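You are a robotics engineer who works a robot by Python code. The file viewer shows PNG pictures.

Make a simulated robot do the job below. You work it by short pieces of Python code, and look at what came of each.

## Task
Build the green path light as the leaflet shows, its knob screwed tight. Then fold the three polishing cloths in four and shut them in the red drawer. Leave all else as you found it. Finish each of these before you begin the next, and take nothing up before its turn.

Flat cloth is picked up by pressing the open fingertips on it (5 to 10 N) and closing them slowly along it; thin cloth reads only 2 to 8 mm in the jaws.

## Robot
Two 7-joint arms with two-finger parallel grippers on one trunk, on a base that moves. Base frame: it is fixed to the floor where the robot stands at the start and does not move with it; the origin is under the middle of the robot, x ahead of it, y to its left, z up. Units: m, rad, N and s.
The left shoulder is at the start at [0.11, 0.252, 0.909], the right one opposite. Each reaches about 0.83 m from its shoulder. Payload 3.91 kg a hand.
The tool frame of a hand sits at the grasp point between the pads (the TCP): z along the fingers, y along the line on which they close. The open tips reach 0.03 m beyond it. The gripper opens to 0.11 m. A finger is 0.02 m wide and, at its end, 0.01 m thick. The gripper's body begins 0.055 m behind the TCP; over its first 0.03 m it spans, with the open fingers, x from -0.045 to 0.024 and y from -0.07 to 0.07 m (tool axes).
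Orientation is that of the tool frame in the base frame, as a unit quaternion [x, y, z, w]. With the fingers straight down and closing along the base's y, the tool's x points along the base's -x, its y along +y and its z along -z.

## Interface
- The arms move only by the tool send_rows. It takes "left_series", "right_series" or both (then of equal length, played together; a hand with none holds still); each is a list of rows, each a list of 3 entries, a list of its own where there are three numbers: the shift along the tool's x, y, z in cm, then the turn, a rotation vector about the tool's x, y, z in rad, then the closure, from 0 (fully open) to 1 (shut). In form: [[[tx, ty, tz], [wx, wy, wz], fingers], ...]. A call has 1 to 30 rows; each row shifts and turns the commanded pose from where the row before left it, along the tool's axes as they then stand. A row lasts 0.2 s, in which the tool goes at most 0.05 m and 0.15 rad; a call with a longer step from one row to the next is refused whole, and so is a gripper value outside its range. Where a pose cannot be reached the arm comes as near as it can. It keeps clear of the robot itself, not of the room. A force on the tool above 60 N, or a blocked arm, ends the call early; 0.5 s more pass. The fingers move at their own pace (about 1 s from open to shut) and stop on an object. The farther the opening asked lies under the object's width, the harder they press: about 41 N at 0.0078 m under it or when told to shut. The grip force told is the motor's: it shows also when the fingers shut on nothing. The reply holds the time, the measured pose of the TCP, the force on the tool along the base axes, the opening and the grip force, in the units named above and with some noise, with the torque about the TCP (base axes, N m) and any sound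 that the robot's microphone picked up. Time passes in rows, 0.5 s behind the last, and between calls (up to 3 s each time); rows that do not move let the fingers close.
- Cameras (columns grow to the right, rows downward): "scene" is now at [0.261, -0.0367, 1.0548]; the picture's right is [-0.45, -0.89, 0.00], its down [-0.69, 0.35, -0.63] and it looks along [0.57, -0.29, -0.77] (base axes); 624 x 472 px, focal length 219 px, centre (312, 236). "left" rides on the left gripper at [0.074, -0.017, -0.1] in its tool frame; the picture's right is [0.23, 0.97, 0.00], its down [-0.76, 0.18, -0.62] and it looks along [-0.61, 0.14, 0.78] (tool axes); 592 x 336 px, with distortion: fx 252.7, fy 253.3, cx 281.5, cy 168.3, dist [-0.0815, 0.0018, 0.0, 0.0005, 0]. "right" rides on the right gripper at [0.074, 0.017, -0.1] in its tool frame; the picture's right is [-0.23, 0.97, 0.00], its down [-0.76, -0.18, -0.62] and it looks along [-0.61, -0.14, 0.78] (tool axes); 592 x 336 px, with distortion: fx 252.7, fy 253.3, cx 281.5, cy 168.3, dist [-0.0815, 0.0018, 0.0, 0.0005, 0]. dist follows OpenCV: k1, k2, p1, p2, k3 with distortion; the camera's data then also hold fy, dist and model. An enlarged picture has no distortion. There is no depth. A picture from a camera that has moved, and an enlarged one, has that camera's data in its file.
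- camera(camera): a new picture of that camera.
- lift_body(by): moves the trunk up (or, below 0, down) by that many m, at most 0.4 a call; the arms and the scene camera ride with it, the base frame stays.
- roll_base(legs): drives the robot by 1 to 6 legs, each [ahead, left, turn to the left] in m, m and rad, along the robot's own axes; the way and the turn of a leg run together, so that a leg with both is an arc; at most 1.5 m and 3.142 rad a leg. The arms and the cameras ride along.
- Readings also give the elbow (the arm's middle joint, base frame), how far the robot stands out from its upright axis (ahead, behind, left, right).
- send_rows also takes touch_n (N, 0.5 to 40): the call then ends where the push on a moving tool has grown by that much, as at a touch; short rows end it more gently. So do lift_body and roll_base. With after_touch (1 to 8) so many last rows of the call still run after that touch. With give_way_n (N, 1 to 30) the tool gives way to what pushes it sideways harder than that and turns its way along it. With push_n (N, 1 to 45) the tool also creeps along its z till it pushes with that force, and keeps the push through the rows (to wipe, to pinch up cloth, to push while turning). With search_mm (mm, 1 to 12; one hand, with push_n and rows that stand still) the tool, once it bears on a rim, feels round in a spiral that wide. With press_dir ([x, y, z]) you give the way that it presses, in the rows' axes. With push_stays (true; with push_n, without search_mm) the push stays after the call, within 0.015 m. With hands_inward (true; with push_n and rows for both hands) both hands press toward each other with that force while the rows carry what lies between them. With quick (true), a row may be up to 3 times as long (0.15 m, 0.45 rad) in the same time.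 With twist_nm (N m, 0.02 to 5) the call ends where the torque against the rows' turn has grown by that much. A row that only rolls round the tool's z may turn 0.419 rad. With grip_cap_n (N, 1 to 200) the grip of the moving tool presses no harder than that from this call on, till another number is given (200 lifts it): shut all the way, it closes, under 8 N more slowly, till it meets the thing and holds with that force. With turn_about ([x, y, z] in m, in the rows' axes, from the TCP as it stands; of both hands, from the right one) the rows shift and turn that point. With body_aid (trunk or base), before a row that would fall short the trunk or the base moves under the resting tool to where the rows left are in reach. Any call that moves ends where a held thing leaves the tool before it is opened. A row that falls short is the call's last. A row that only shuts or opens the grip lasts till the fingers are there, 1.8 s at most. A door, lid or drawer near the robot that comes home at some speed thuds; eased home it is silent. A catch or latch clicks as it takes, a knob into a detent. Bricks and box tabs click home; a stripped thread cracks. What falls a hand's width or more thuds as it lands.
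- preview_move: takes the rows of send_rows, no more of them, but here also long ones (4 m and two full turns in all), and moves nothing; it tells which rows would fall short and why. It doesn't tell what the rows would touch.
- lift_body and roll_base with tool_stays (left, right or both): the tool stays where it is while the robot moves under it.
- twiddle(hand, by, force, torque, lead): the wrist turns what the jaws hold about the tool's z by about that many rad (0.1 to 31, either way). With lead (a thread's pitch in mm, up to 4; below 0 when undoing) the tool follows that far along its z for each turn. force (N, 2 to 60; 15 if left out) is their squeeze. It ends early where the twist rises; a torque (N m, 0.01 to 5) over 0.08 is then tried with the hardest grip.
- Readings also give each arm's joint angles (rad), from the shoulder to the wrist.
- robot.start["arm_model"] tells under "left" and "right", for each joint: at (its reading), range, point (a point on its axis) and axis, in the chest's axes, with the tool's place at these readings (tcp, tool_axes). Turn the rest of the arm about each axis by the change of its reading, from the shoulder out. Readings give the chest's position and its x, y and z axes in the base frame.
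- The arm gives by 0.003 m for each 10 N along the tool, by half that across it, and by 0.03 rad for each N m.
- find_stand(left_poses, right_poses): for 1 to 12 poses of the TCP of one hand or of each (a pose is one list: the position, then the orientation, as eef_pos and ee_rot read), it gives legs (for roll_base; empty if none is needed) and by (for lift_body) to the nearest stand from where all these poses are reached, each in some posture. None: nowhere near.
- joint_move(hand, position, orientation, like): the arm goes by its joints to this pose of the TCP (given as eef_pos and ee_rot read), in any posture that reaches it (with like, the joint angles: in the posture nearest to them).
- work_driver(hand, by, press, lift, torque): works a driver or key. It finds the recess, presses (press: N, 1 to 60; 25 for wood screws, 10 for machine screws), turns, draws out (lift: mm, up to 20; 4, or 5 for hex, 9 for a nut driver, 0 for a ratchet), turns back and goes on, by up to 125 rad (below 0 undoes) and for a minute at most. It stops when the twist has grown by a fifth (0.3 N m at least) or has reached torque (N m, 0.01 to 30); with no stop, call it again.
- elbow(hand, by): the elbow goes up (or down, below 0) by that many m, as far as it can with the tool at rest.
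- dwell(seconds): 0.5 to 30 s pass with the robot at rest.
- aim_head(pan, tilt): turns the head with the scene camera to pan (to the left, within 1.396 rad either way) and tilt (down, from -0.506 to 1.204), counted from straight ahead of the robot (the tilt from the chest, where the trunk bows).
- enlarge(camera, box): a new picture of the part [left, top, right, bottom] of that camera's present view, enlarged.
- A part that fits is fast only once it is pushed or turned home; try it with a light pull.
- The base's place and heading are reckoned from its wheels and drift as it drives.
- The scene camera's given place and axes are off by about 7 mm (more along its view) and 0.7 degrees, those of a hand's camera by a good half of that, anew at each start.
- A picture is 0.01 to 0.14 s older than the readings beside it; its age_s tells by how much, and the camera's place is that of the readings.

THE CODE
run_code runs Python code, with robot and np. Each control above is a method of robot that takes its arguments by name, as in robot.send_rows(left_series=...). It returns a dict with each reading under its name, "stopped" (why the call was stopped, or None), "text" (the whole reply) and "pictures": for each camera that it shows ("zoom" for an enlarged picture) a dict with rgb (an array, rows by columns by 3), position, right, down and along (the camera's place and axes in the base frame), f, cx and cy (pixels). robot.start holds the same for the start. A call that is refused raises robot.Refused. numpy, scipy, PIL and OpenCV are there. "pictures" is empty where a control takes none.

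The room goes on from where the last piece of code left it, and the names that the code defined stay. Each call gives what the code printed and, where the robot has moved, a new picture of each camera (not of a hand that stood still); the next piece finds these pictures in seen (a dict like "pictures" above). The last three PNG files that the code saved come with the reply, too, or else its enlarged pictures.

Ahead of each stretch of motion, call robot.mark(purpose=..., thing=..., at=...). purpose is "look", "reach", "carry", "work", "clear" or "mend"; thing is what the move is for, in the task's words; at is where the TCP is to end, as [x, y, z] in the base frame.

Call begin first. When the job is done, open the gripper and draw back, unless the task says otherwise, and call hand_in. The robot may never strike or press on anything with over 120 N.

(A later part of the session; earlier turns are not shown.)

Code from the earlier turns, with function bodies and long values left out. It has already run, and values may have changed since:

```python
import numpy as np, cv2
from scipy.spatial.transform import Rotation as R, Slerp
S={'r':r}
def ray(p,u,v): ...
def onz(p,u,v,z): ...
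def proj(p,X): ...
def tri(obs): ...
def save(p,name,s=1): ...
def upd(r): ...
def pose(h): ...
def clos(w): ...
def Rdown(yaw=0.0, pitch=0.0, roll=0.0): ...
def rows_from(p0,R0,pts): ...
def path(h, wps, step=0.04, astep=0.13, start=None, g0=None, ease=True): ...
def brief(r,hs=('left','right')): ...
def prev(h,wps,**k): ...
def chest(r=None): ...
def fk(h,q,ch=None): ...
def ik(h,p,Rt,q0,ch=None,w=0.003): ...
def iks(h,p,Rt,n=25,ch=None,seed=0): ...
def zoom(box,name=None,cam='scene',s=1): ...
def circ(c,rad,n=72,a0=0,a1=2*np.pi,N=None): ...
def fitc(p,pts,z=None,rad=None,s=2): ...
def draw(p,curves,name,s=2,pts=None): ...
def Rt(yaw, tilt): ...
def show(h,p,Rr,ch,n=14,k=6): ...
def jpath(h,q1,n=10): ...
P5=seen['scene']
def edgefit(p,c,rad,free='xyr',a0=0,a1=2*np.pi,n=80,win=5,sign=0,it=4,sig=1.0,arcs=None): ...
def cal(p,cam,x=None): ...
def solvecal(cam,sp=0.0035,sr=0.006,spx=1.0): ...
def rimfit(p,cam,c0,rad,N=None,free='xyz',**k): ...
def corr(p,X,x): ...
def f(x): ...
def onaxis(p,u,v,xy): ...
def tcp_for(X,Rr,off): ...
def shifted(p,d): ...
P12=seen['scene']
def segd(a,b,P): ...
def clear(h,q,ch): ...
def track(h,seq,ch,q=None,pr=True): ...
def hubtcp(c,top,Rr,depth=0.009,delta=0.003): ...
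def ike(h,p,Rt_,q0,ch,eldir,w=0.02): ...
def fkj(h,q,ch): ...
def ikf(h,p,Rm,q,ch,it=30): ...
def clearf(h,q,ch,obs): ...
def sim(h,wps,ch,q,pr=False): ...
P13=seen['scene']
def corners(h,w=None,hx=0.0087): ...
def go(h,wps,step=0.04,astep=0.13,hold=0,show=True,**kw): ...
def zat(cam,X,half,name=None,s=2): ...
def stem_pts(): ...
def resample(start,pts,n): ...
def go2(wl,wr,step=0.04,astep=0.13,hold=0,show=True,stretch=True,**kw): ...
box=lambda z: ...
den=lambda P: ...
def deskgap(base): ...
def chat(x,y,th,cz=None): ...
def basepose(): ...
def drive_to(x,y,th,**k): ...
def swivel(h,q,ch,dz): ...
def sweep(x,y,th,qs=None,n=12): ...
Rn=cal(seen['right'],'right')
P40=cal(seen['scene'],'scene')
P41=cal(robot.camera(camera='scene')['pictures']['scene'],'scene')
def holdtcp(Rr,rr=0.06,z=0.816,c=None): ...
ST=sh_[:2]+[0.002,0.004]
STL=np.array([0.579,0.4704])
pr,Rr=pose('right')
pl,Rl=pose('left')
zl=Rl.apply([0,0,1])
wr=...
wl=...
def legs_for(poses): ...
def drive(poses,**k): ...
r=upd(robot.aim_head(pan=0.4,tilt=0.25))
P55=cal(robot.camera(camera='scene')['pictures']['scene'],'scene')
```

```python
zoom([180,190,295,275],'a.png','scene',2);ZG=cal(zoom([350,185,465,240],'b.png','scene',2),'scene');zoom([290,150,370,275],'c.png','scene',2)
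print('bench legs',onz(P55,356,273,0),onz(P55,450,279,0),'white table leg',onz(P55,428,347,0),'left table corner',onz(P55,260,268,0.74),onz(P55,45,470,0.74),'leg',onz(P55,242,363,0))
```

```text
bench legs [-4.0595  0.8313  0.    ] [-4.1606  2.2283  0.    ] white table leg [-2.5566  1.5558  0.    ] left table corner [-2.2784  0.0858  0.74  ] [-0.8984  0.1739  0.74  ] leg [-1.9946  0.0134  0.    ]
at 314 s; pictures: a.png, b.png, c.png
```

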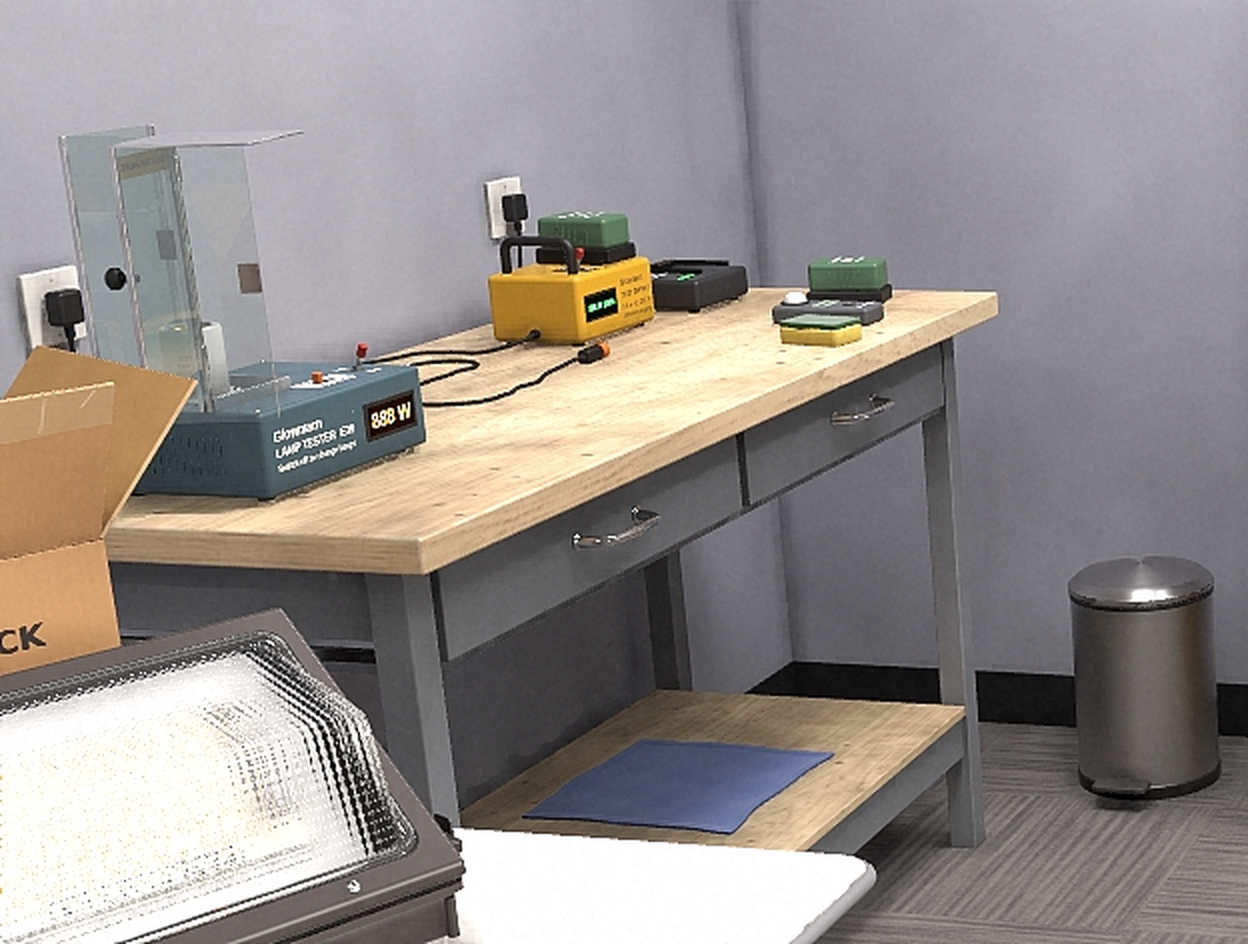

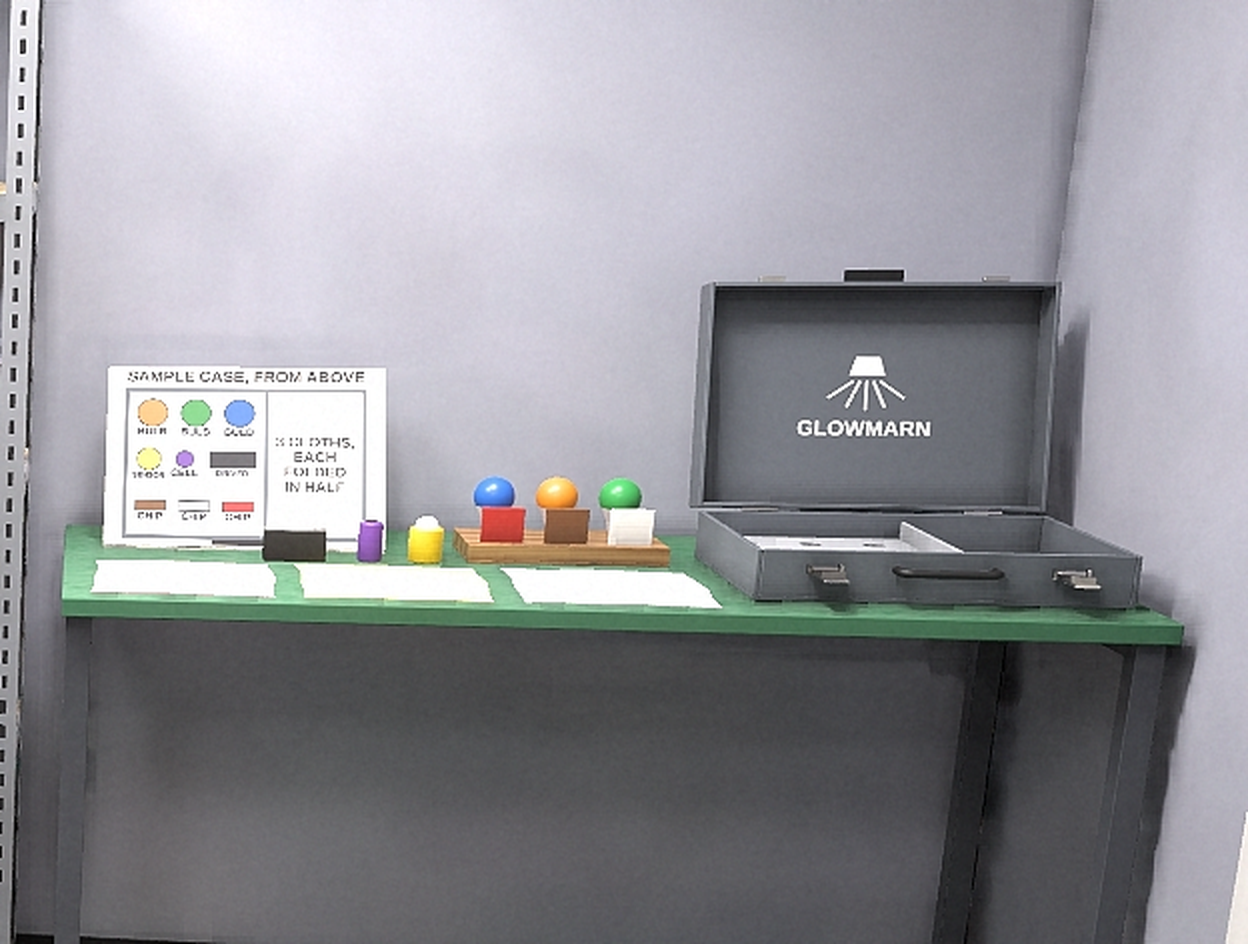

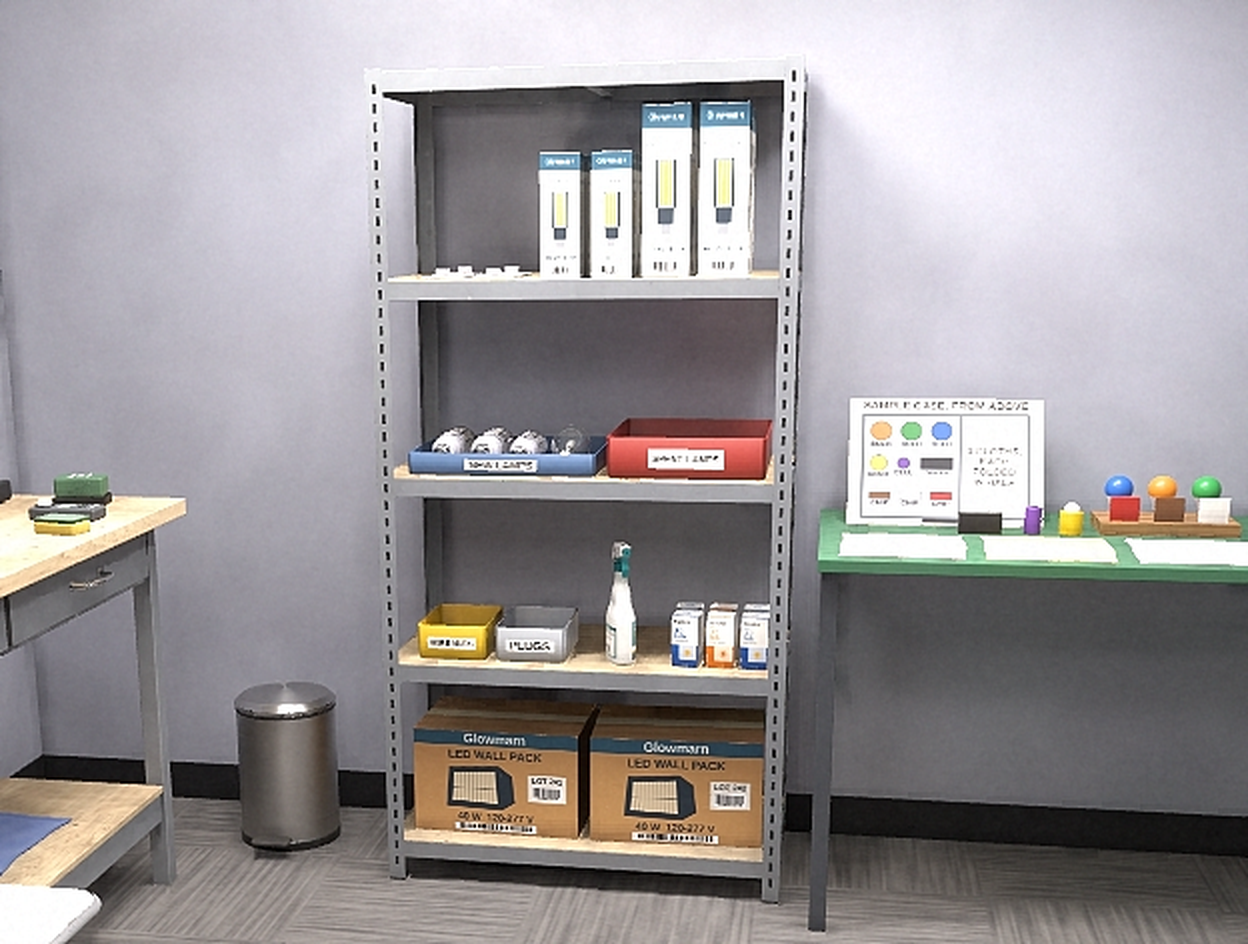

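```python
import inspect
r=robot.camera(camera='scene')
print(r['text'][:1500])
from PIL import Image
Image.fromarray(r['pictures']['scene']['rgb']).resize((1248,944),Image.LANCZOS).save('s.png')
```

```text
taken
at 314 s; pictures: s.png
```

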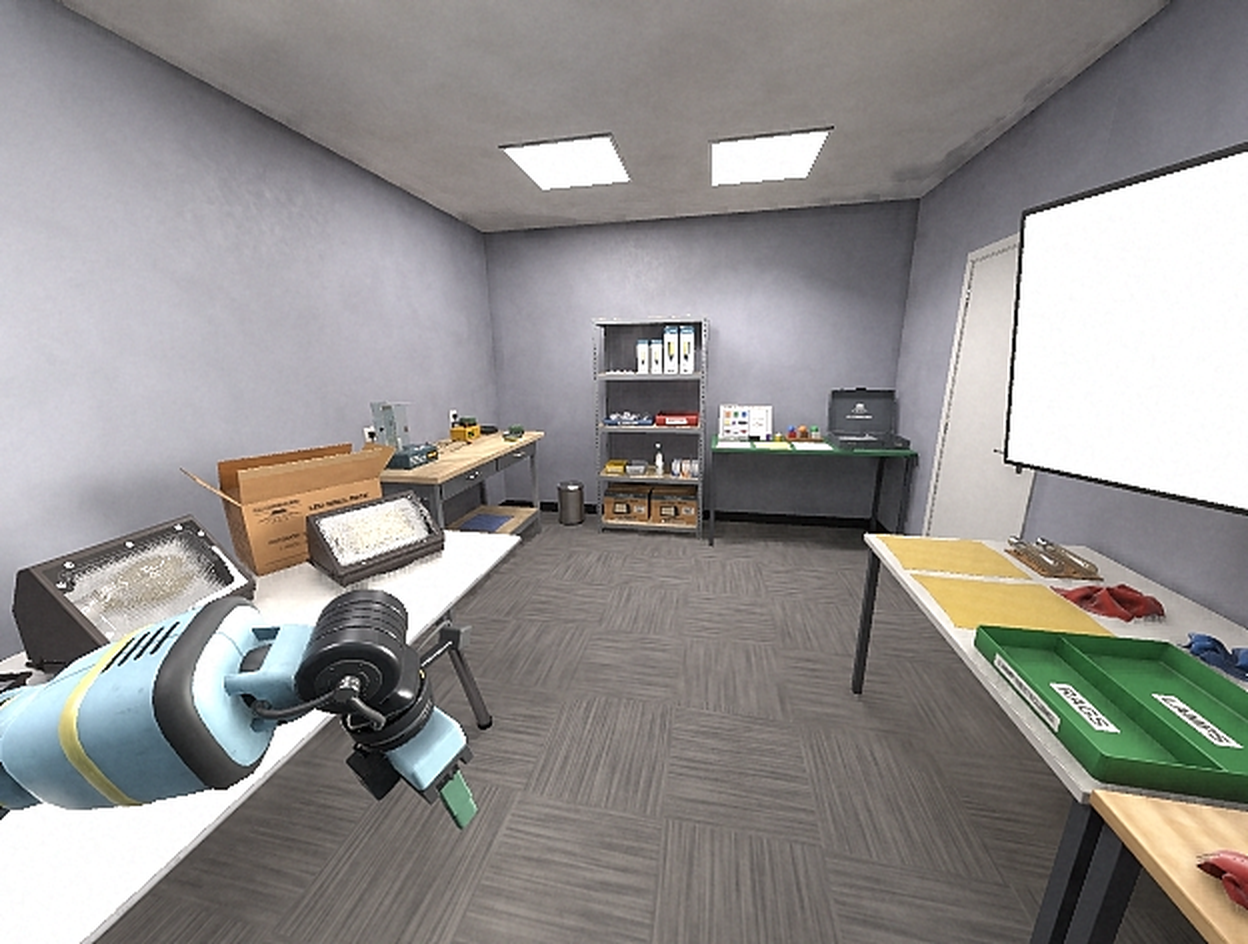

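```python
pz1=cal(zoom([345,180,465,275],'z1.png','scene',2),'scene')
pz2=cal(zoom([290,170,370,235],'z2.png','scene',2),'scene')
print(pz1['rgb'].shape,pz1['position'])
print(S['r']['text'])
```

```text
(472, 624, 3) [-0.6779  0.9588  1.4734]
t: 313.8
left_eef_pos: [-0.969, 0.688, 1.0765]
left_ee_rot: [0.173, 0.977, 0.016, -0.124]
left_ft_force: [0.1, -0.3, 0.1]
left_ft_torque: [0.05, 0.02, -0.01]
left_width: 0.0549
left_gripper_force: 0.1
left_joint angles: [1.215, 1.372, -0.965, 2.238, -1.754, 1.51, 0.646]
left_elbow: [-0.735, 0.4328, 1.2211]
right_eef_pos: [-0.8185, 1.3667, 1.0997]
right_ee_rot: [0.05, 0.99, 0.007, -0.129]
right_ft_force: [0.5, 0.4, -0.1]
right_ft_torque: [-0.06, 0.08, 0.02]
right_width: 0.0501
right_gripper_force: 0.0
right_joint angles: [1.616, 1.396, -1.316, 2.384, -1.693, 1.518, 0.913]
right_elbow: [-0.5399, 1.564, 1.248]
trunk travel left (down, up): [-0.504, 0.01]
robot x, y, heading: [-0.542, 0.9796, 2.972]
stands out: [0.44, 0.28, 0.65, 0.64]
chest position: [-0.5329, 0.9801, 1.2544]
chest axes: [[-0.9714, 0.168, -0.168], [-0.1704, -0.9854, 0.0], [-0.1656, 0.0286, 0.9858]]
head pan, tilt: [0.401, 0.25]
stops so far: 1
at 314 s; pictures: z1.png, z2.png
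```

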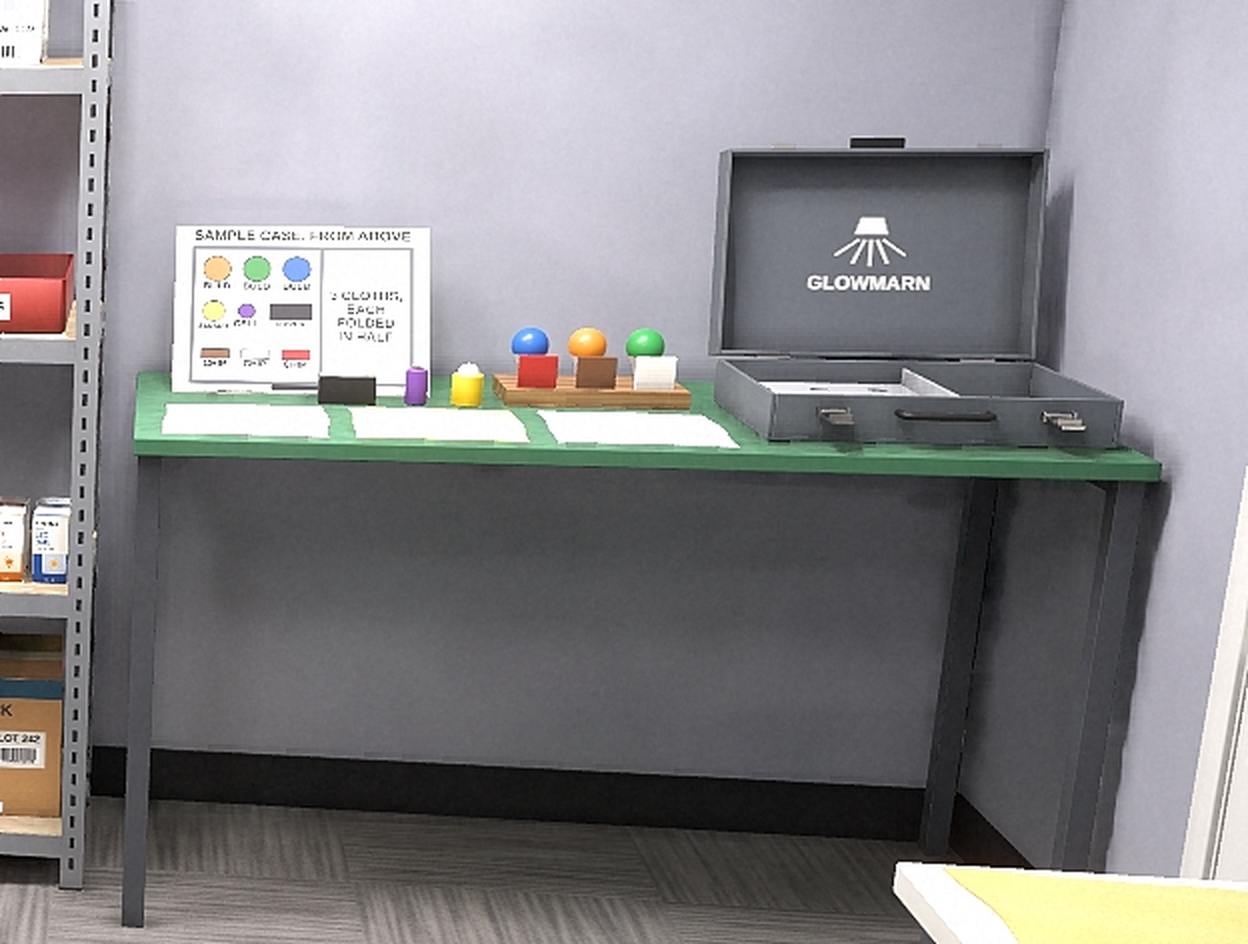

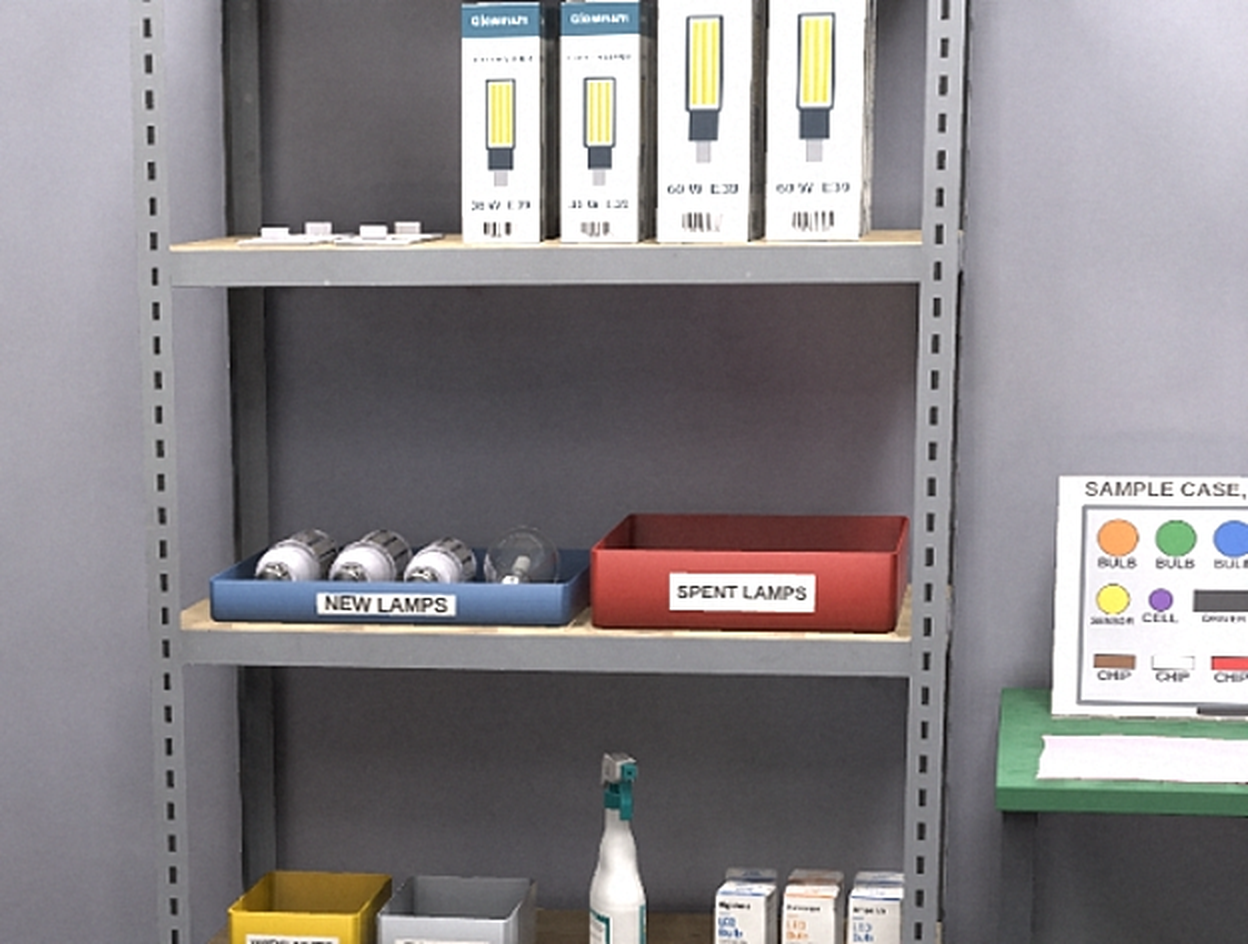

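```python
import os, glob
print(os.getcwd()); 
fs=sorted(glob.glob('*.png'),key=os.path.getmtime); print([(f,Image.open(f).size) for f in fs])
pics={k:v for k,v in globals().items() if isinstance(v,dict) and 'rgb' in v}
for k,v in pics.items(): print(k,v['rgb'].shape,np.round(v['position'],2),np.round(v['along'],2),round(v['f']))
save(robot.start['pictures']['scene'],'start.png',2)
```

```text
/workdir/runs/start0
[('a.png', (1248, 944)), ('b.png', (1248, 944)), ('c.png', (1248, 944)), ('s.png', (1248, 944)), ('z1.png', (1248, 944)), ('z2.png', (1248, 944))]
P1 (472, 624, 3) [0.28 0.04 1.09] [ 0.81  0.39 -0.43] 219
P2 (472, 624, 3) [0.22 0.09 1.11] [ 0.35  0.89 -0.3 ] 219
P3 (472, 624, 3) [0.19 0.03 1.34] [ 0.76  0.24 -0.6 ] 219
P4 (472, 624, 3) [0.19 0.03 1.34] [ 0.76  0.24 -0.6 ] 219
Z4 (472, 624, 3) [0.19 0.03 1.34] [ 0.76  0.24 -0.6 ] 863
Z4r (472, 624, 3) [0.19 0.03 1.34] [ 0.76  0.24 -0.6 ] 1151
P5 (472, 624, 3) [ 0.33 -0.02  1.35] [ 0.81 -0.17 -0.56] 219
R5 (336, 592, 3) [ 0.68 -0.44  1.09] [ 0.26  0.3  -0.92] 253
L5 (336, 592, 3) [0.34 0.42 1.02] [ 0.6   0.14 -0.79] 253
Zr5a (335, 592, 3) [ 0.68 -0.44  1.09] [ 0.26  0.3  -0.92] 479
Zr5b (335, 592, 3) [ 0.68 -0.44  1.09] [ 0.26  0.3  -0.92] 1186
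Z5 (472, 624, 3) [ 0.33 -0.02  1.35] [ 0.81 -0.17 -0.56] 1726
R6 (336, 592, 3) [ 0.73 -0.43  1.03] [ 0.14  0.38 -0.92] 253
Zr6 (335, 592, 3) [ 0.73 -0.43  1.03] [ 0.14  0.38 -0.92] 743
Zf (335, 592, 3) [ 0.73 -0.43  1.03] [ 0.14  0.38 -0.92] 384
A (472, 624, 3) [0.33 0.02 1.35] [ 0.63  0.61 -0.48] 740
B (335, 592, 3) [0.6  0.35 1.23] [ 0.15 -0.12 -0.98] 495
Zg (335, 592, 3) [ 0.78 -0.35  0.95] [ 0.14  0.37 -0.92] 383
P7 (472, 624, 3) [0.25 0.35 1.35] [ 0.79  0.24 -0.56] 219
R7 (336, 592, 3) [0.47 0.1  1.19] [ 0.09  0.39 -0.92] 253
L7 (336, 592, 3) [0.26 0.74 1.02] [ 0.6   0.14 -0.79] 253
Z7 (472, 624, 3) [0.25 0.35 1.35] [ 0.79  0.24 -0.56] 690
Z7h (472, 624, 3) [0.25 0.35 1.35] [ 0.79  0.24 -0.56] 1036
Zr7 (335, 592, 3) [0.47 0.1  1.19] [ 0.09  0.39 -0.92] 578
C4 (472, 624, 3) [0.2  0.03 1.33] [ 0.75  0.26 -0.6 ] 863
Zr8 (335, 592, 3) [0.52 0.37 1.19] [ 0.09  0.39 -0.92] 401
Z8 (472, 624, 3) [0.25 0.35 1.35] [ 0.79  0.24 -0.56] 1090
A8 (472, 624, 3) [0.26 0.35 1.33] [ 0.78  0.26 -0.56] 1090
Zr9 (335, 592, 3) [0.55 0.41 1.14] [ 0.08  0.39 -0.92] 596
Z9 (472, 624, 3) [0.25 0.35 1.35] [ 0.79  0.24 -0.56] 1295
A9 (472, 624, 3) [0.26 0.35 1.33] [ 0.78  0.26 -0.57] 1295
B9 (335, 592, 3) [0.55 0.42 1.14] [ 0.08  0.39 -0.92] 596
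Zr10 (335, 592, 3) [0.55 0.42 1.08] [ 0.08  0.39 -0.92] 443
Z11 (472, 624, 3) [0.25 0.35 1.35] [ 0.79  0.24 -0.56] 942
P12 (472, 624, 3) [0.25 0.35 1.35] [ 0.79  0.24 -0.56] 219
c4 (472, 624, 3) [0.2  0.03 1.33] [ 0.75  0.26 -0.6 ] 219
c5 (472, 624, 3) [ 0.34 -0.02  1.33] [ 0.81 -0.15 -0.56] 219
c7 (472, 624, 3) [0.26 0.35 1.33] [ 0.78  0.26 -0.57] 219
Pd (472, 624, 3) [0.23 0.32 1.31] [ 0.5  -0.   -0.87] 219
cd (472, 624, 3) [0.23 0.32 1.29] [ 0.5   0.02 -0.87] 219
P13 (472, 624, 3) [0.33 0.01 1.36] [ 0.65  0.59 -0.48] 219
L13 (336, 592, 3) [0.6  0.35 1.23] [ 0.15 -0.12 -0.98] 253
Zl13f (335, 592, 3) [0.6  0.35 1.23] [ 0.15 -0.12 -0.98] 477
Zl13 (335, 592, 3) [0.6  0.35 1.23] [ 0.15 -0.12 -0.98] 495
Z13 (472, 624, 3) [0.33 0.01 1.36] [ 0.65  0.59 -0.48] 740
Zl13k (335, 592, 3) [0.6  0.35 1.23] [ 0.15 -0.12 -0.98] 416
Bf (335, 592, 3) [0.6  0.35 1.23] [ 0.15 -0.12 -0.98] 477
B14 (335, 592, 3) [0.86 0.36 1.05] [ 0.15 -0.12 -0.98] 352
B15 (335, 592, 3) [0.9  0.36 0.97] [ 0.15 -0.12 -0.98] 509
B16 (335, 592, 3) [0.89 0.36 1.  ] [ 0.15 -0.12 -0.98] 259
B17 (335, 592, 3) [0.54 0.48 1.22] [ 0.16 -0.11 -0.98] 586
A17 (472, 624, 3) [0.34 0.02 1.34] [ 0.63  0.61 -0.48] 1151
B18 (335, 592, 3) [0.54 0.49 1.16] [ 0.16 -0.1  -0.98] 757
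A18 (472, 624, 3) [0.34 0.02 1.35] [ 0.63  0.61 -0.48] 1472
A19 (472, 624, 3) [0.34 0.02 1.34] [ 0.63  0.61 -0.48] 1036
Rnow (336, 592, 3) [ 0.54 -0.25  1.1 ] [ 0.07  0.34 -0.94] 253
Zb (335, 592, 3) [ 0.54 -0.25  1.1 ] [ 0.07  0.34 -0.94] 499
A21 (472, 624, 3) [0.27 0.38 1.33] [ 0.82  0.12 -0.57] 690
B21 (335, 592, 3) [0.42 0.14 1.1 ] [ 0.11  0.33 -0.94] 905
B22 (335, 592, 3) [0.52 0.27 0.95] [ 0.06  0.25 -0.97] 510
B23 (335, 592, 3) [0.56 0.44 1.15] [ 0.05  0.25 -0.97] 636
A23 (472, 624, 3) [0.27 0.38 1.33] [ 0.82  0.12 -0.57] 1480
B24 (335, 592, 3) [0.81 0.59 1.04] [ 0.09 -0.17 -0.98] 351
B25 (335, 592, 3) [0.85 0.57 1.  ] [ 0.09 -0.17 -0.98] 355
B26 (335, 592, 3) [0.57 0.51 1.21] [-0.06 -0.18 -0.98] 756
A27 (472, 624, 3) [0.27 0.38 1.33] [ 0.82  0.12 -0.57] 1036
Rf (336, 592, 3) [ 0.36 -0.08  1.06] [-0.54 -0.32 -0.78] 253
Lb (335, 592, 3) [0.58 0.51 1.1 ] [-0.05 -0.19 -0.98] 335
Rfull (336, 592, 3) [ 0.36 -0.08  1.06] [-0.54 -0.32 -0.78] 253
A28 (472, 624, 3) [0.27 0.38 1.33] [ 0.82  0.12 -0.57] 942
B29 (335, 592, 3) [0.95 0.23 1.04] [-0.09 -0.11 -0.99] 388
ZK29 (335, 592, 3) [0.95 0.23 1.04] [-0.09 -0.11 -0.99] 569
L29 (336, 592, 3) [0.95 0.23 1.04] [-0.09 -0.11 -0.99] 253
B30 (335, 592, 3) [0.99 0.19 0.97] [-0.09 -0.1  -0.99] 510
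A31 (472, 624, 3) [0.22 0.08 1.42] [ 0.59  0.47 -0.66] 861
B31 (335, 592, 3) [0.43 0.57 1.26] [ 0.01 -0.14 -0.99] 619
B32 (335, 592, 3) [0.57 0.5  1.17] [-0.03 -0.14 -0.99] 757
B33 (335, 592, 3) [0.57 0.5  1.13] [-0.03 -0.14 -0.99] 757
B34 (335, 592, 3) [0.66 0.33 1.05] [-0.03 -0.14 -0.99] 444
B35 (335, 592, 3) [0.67 0.32 1.  ] [-0.01 -0.14 -0.99] 508
B36 (335, 592, 3) [0.57 0.5  1.19] [-0.03 -0.14 -0.99] 1402
A36 (472, 624, 3) [0.22 0.08 1.42] [ 0.59  0.47 -0.66] 1726
B37 (335, 592, 3) [0.57 0.5  1.16] [-0.04 -0.14 -0.99] 1049
A38 (472, 624, 3) [0.22 0.08 1.42] [ 0.59  0.47 -0.66] 1151
Rn (336, 592, 3) [ 0.7  -0.31  1.14] [-0.15 -0.61 -0.78] 253
Ln (336, 592, 3) [0.1  0.45 1.22] [ 0.16 -0.11 -0.98] 253
Zn (335, 592, 3) [ 0.7  -0.31  1.14] [-0.15 -0.61 -0.78] 376
P40 (472, 624, 3) [ 0.26 -0.07  1.42] [-0.04  0.75 -0.66] 219
P41 (472, 624, 3) [ 0.18 -0.09  1.47] [-0.71  0.64 -0.3 ] 219
ZY (472, 624, 3) [ 0.18 -0.09  1.47] [-0.71  0.64 -0.3 ] 1521
B42 (335, 592, 3) [ 0.93 -0.09  1.03] [ 0.06 -0.62 -0.78] 557
B43 (335, 592, 3) [ 0.97 -0.09  0.97] [-0.24 -0.58 -0.78] 681
B44 (335, 592, 3) [ 0.97 -0.09  0.93] [-0.23 -0.58 -0.78] 690
B45 (335, 592, 3) [ 0.88 -0.25  1.18] [-0.19 -0.6  -0.78] 690
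A46 (472, 624, 3) [0.22 0.33 1.41] [ 0.59  0.29 -0.75] 938
B47 (335, 592, 3) [0.62 0.5  1.18] [-0.45 -0.43 -0.78] 730
L47 (335, 592, 3) [0.47 0.59 1.01] [ 0.14 -0.3  -0.94] 313
A47 (472, 624, 3) [0.22 0.33 1.41] [ 0.59  0.29 -0.75] 1712
B48 (335, 592, 3) [0.62 0.5  1.18] [-0.45 -0.44 -0.78] 730
A48 (472, 624, 3) [0.21 0.33 1.41] [ 0.59  0.29 -0.75] 2071
B49 (335, 592, 3) [0.63 0.52 1.16] [-0.45 -0.44 -0.78] 752
A49 (472, 624, 3) [0.21 0.33 1.41] [ 0.59  0.29 -0.75] 2071
A50 (472, 624, 3) [0.21 0.33 1.41] [ 0.59  0.29 -0.75] 2071
B50 (335, 592, 3) [0.59 0.39 1.14] [-0.06  0.62 -0.78] 927
Lk (336, 592, 3) [0.5  0.56 0.95] [ 0.15 -0.3  -0.94] 253
A51 (472, 624, 3) [0.21 0.33 1.41] [ 0.59  0.29 -0.75] 2071
B51 (335, 592, 3) [0.65 0.47 1.14] [-0.61 -0.01 -0.79] 927
Ak (472, 624, 3) [0.21 0.33 1.41] [ 0.59  0.29 -0.75] 3511
B52 (472, 624, 3) [0.21 0.33 1.41] [ 0.59  0.29 -0.75] 3511
B53 (472, 624, 3) [0.21 0.33 1.41] [ 0.59  0.29 -0.75] 3511
A54 (472, 624, 3) [0.22 0.33 1.41] [ 0.59  0.29 -0.75] 1036
L54 (335, 592, 3) [0.37 0.78 1.19] [-0.35 -0.21 -0.91] 374
P55 (472, 624, 3) [-0.68  0.96  1.47] [-0.94 -0.24 -0.25] 219
ZG (472, 624, 3) [-0.68  0.96  1.47] [-0.94 -0.24 -0.25] 1191
pz1 (472, 624, 3) [-0.68  0.96  1.47] [-0.94 -0.24 -0.25] 1090
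pz2 (472, 624, 3) [-0.68  0.96  1.47] [-0.94 -0.24 -0.25] 1593
at 314 s; pictures: start.png
```

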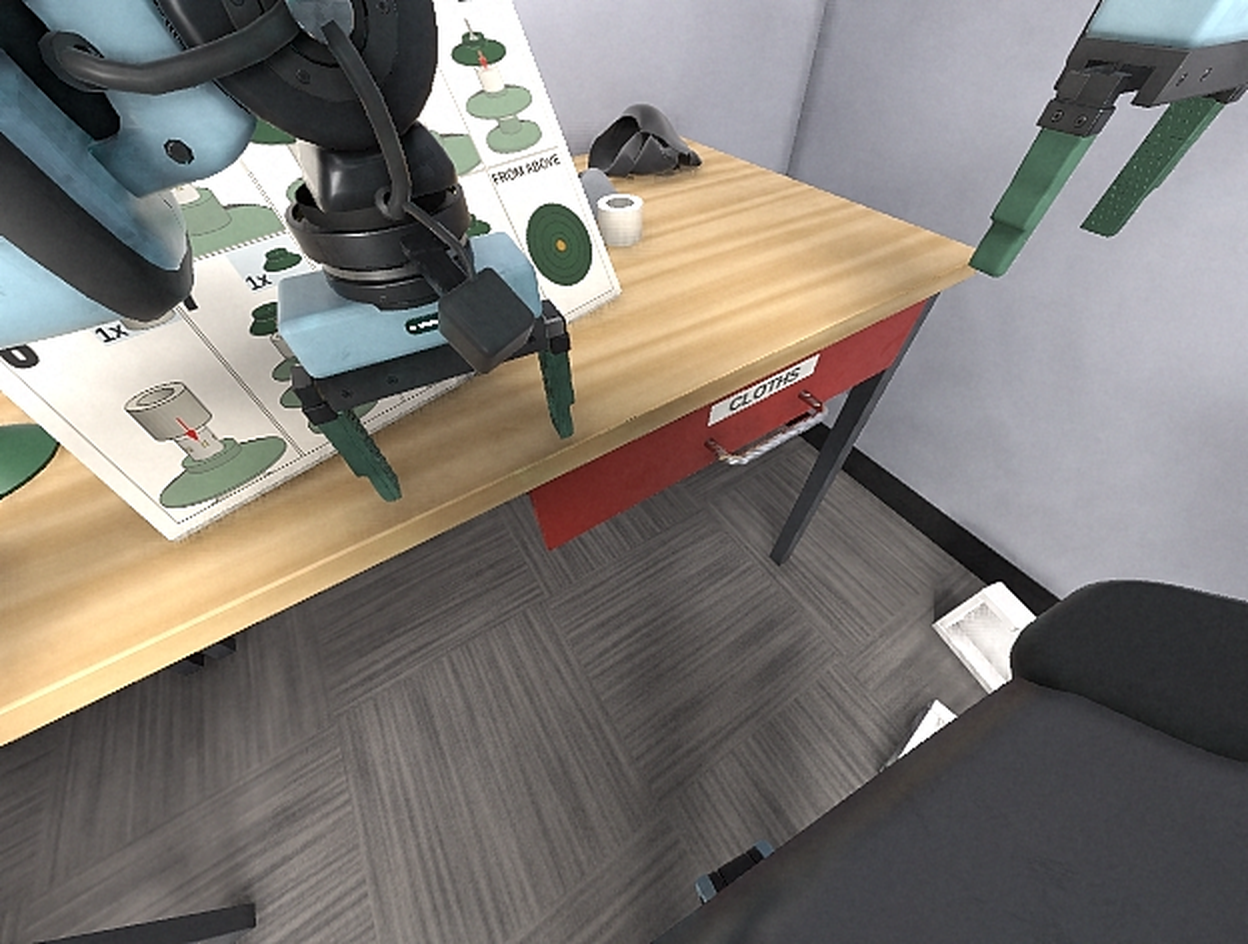

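```python
save(P5,'a.png',2); save(P40,'b.png',2); save(P41,'c.png',2)
```

```text
at 314 s; pictures: a.png, b.png, c.png
```

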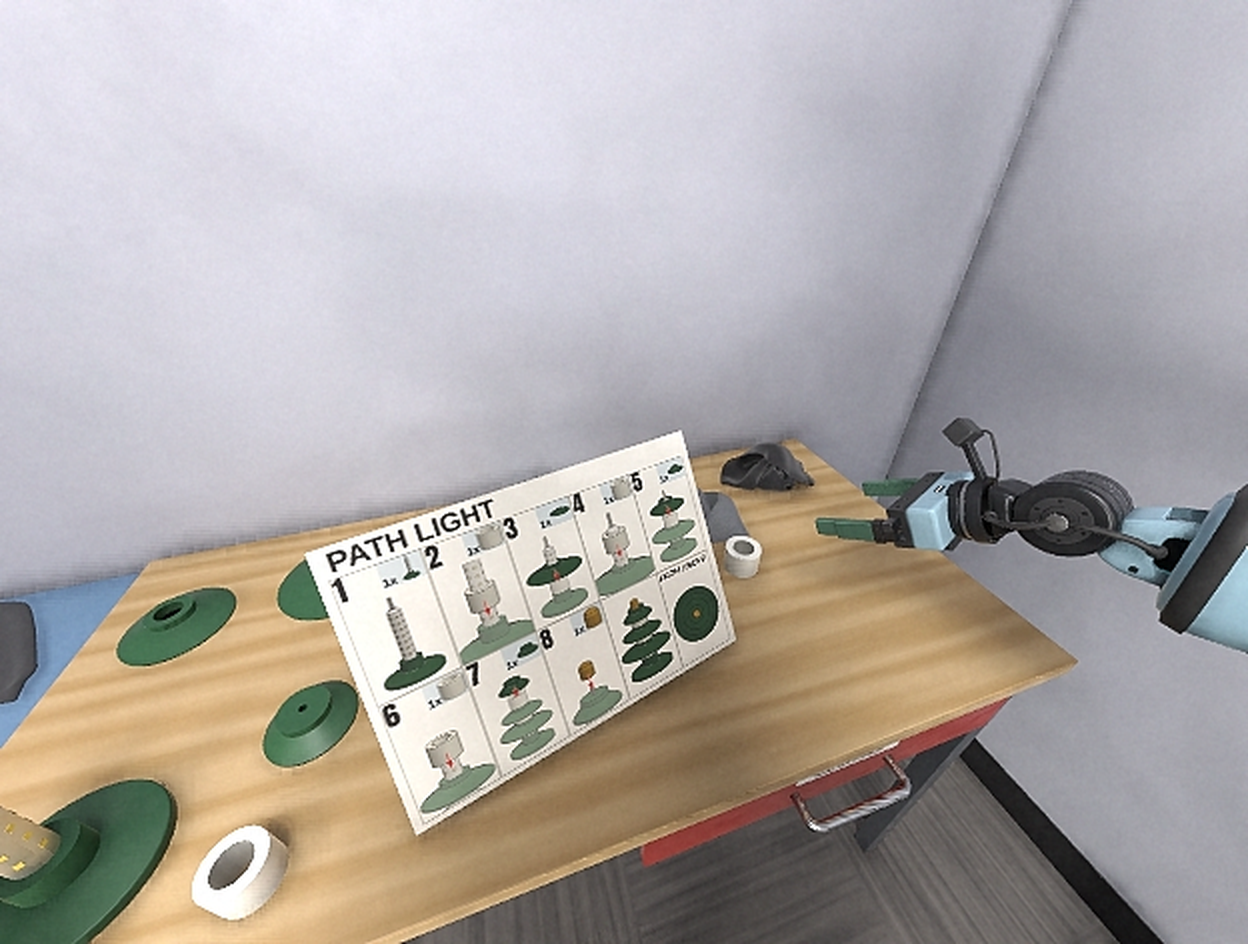

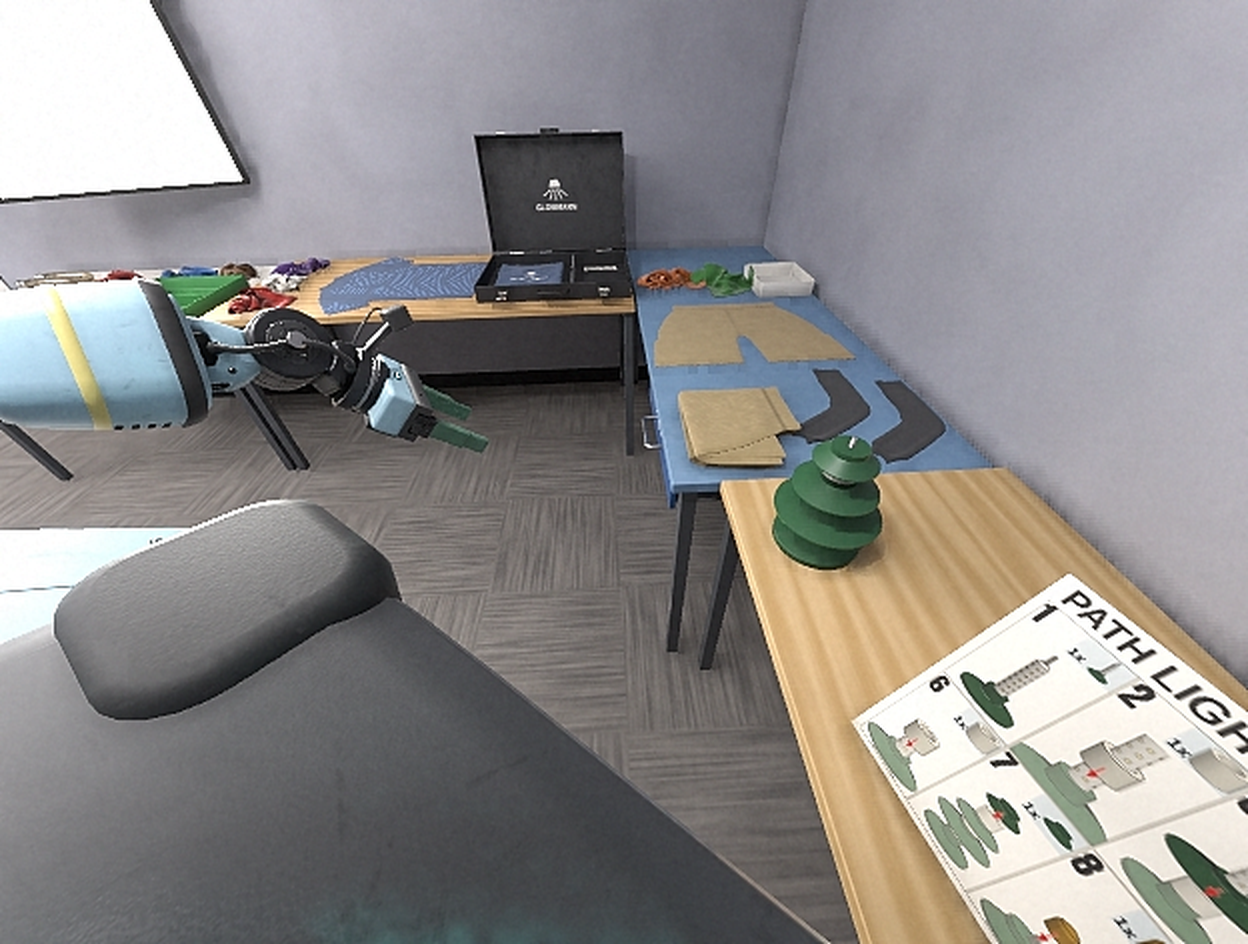

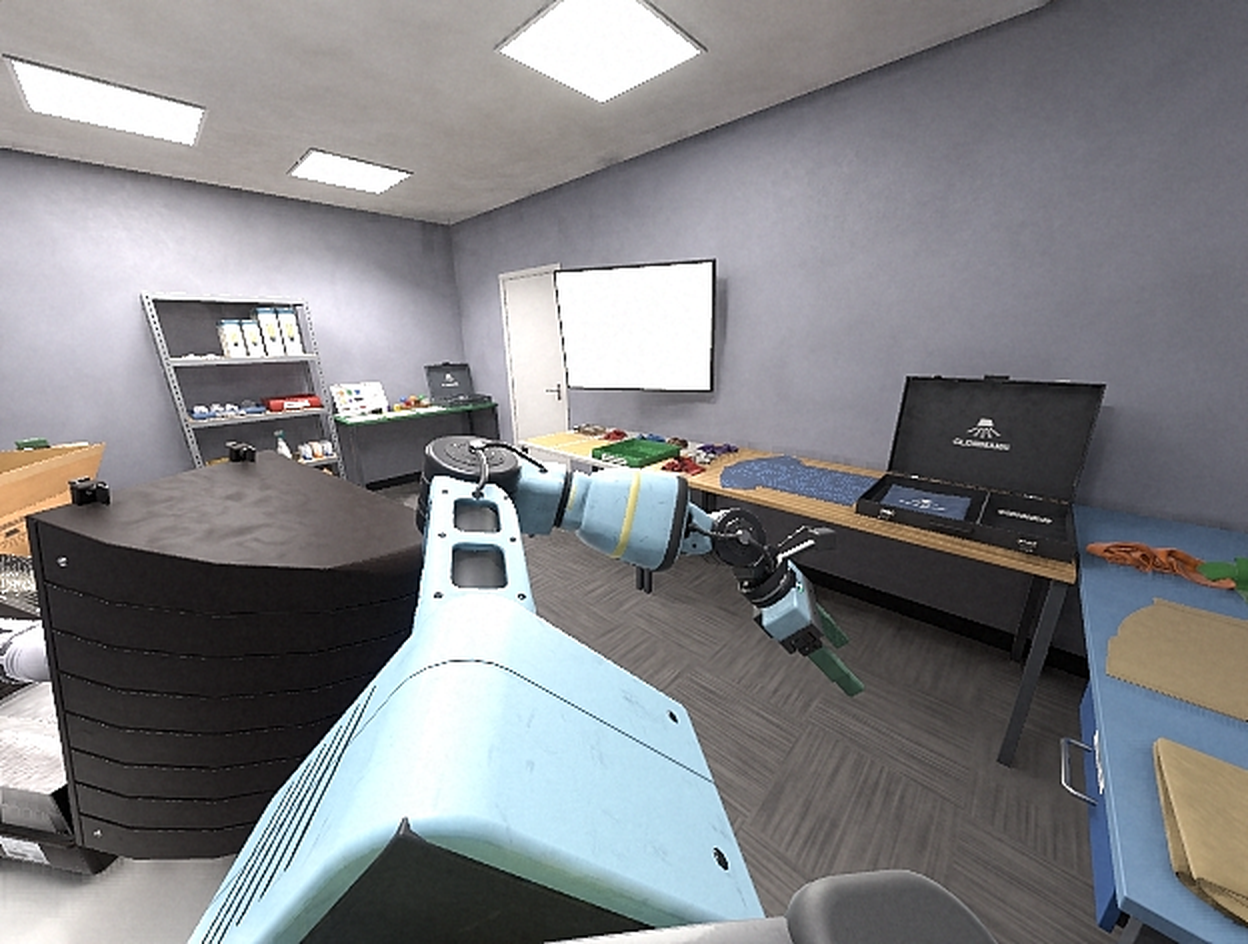

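```python
save(P12,'a.png',2); save(Rn,'b.png',2); save(P13,'c.png',2)
```

```text
at 314 s; pictures: a.png, b.png, c.png
```

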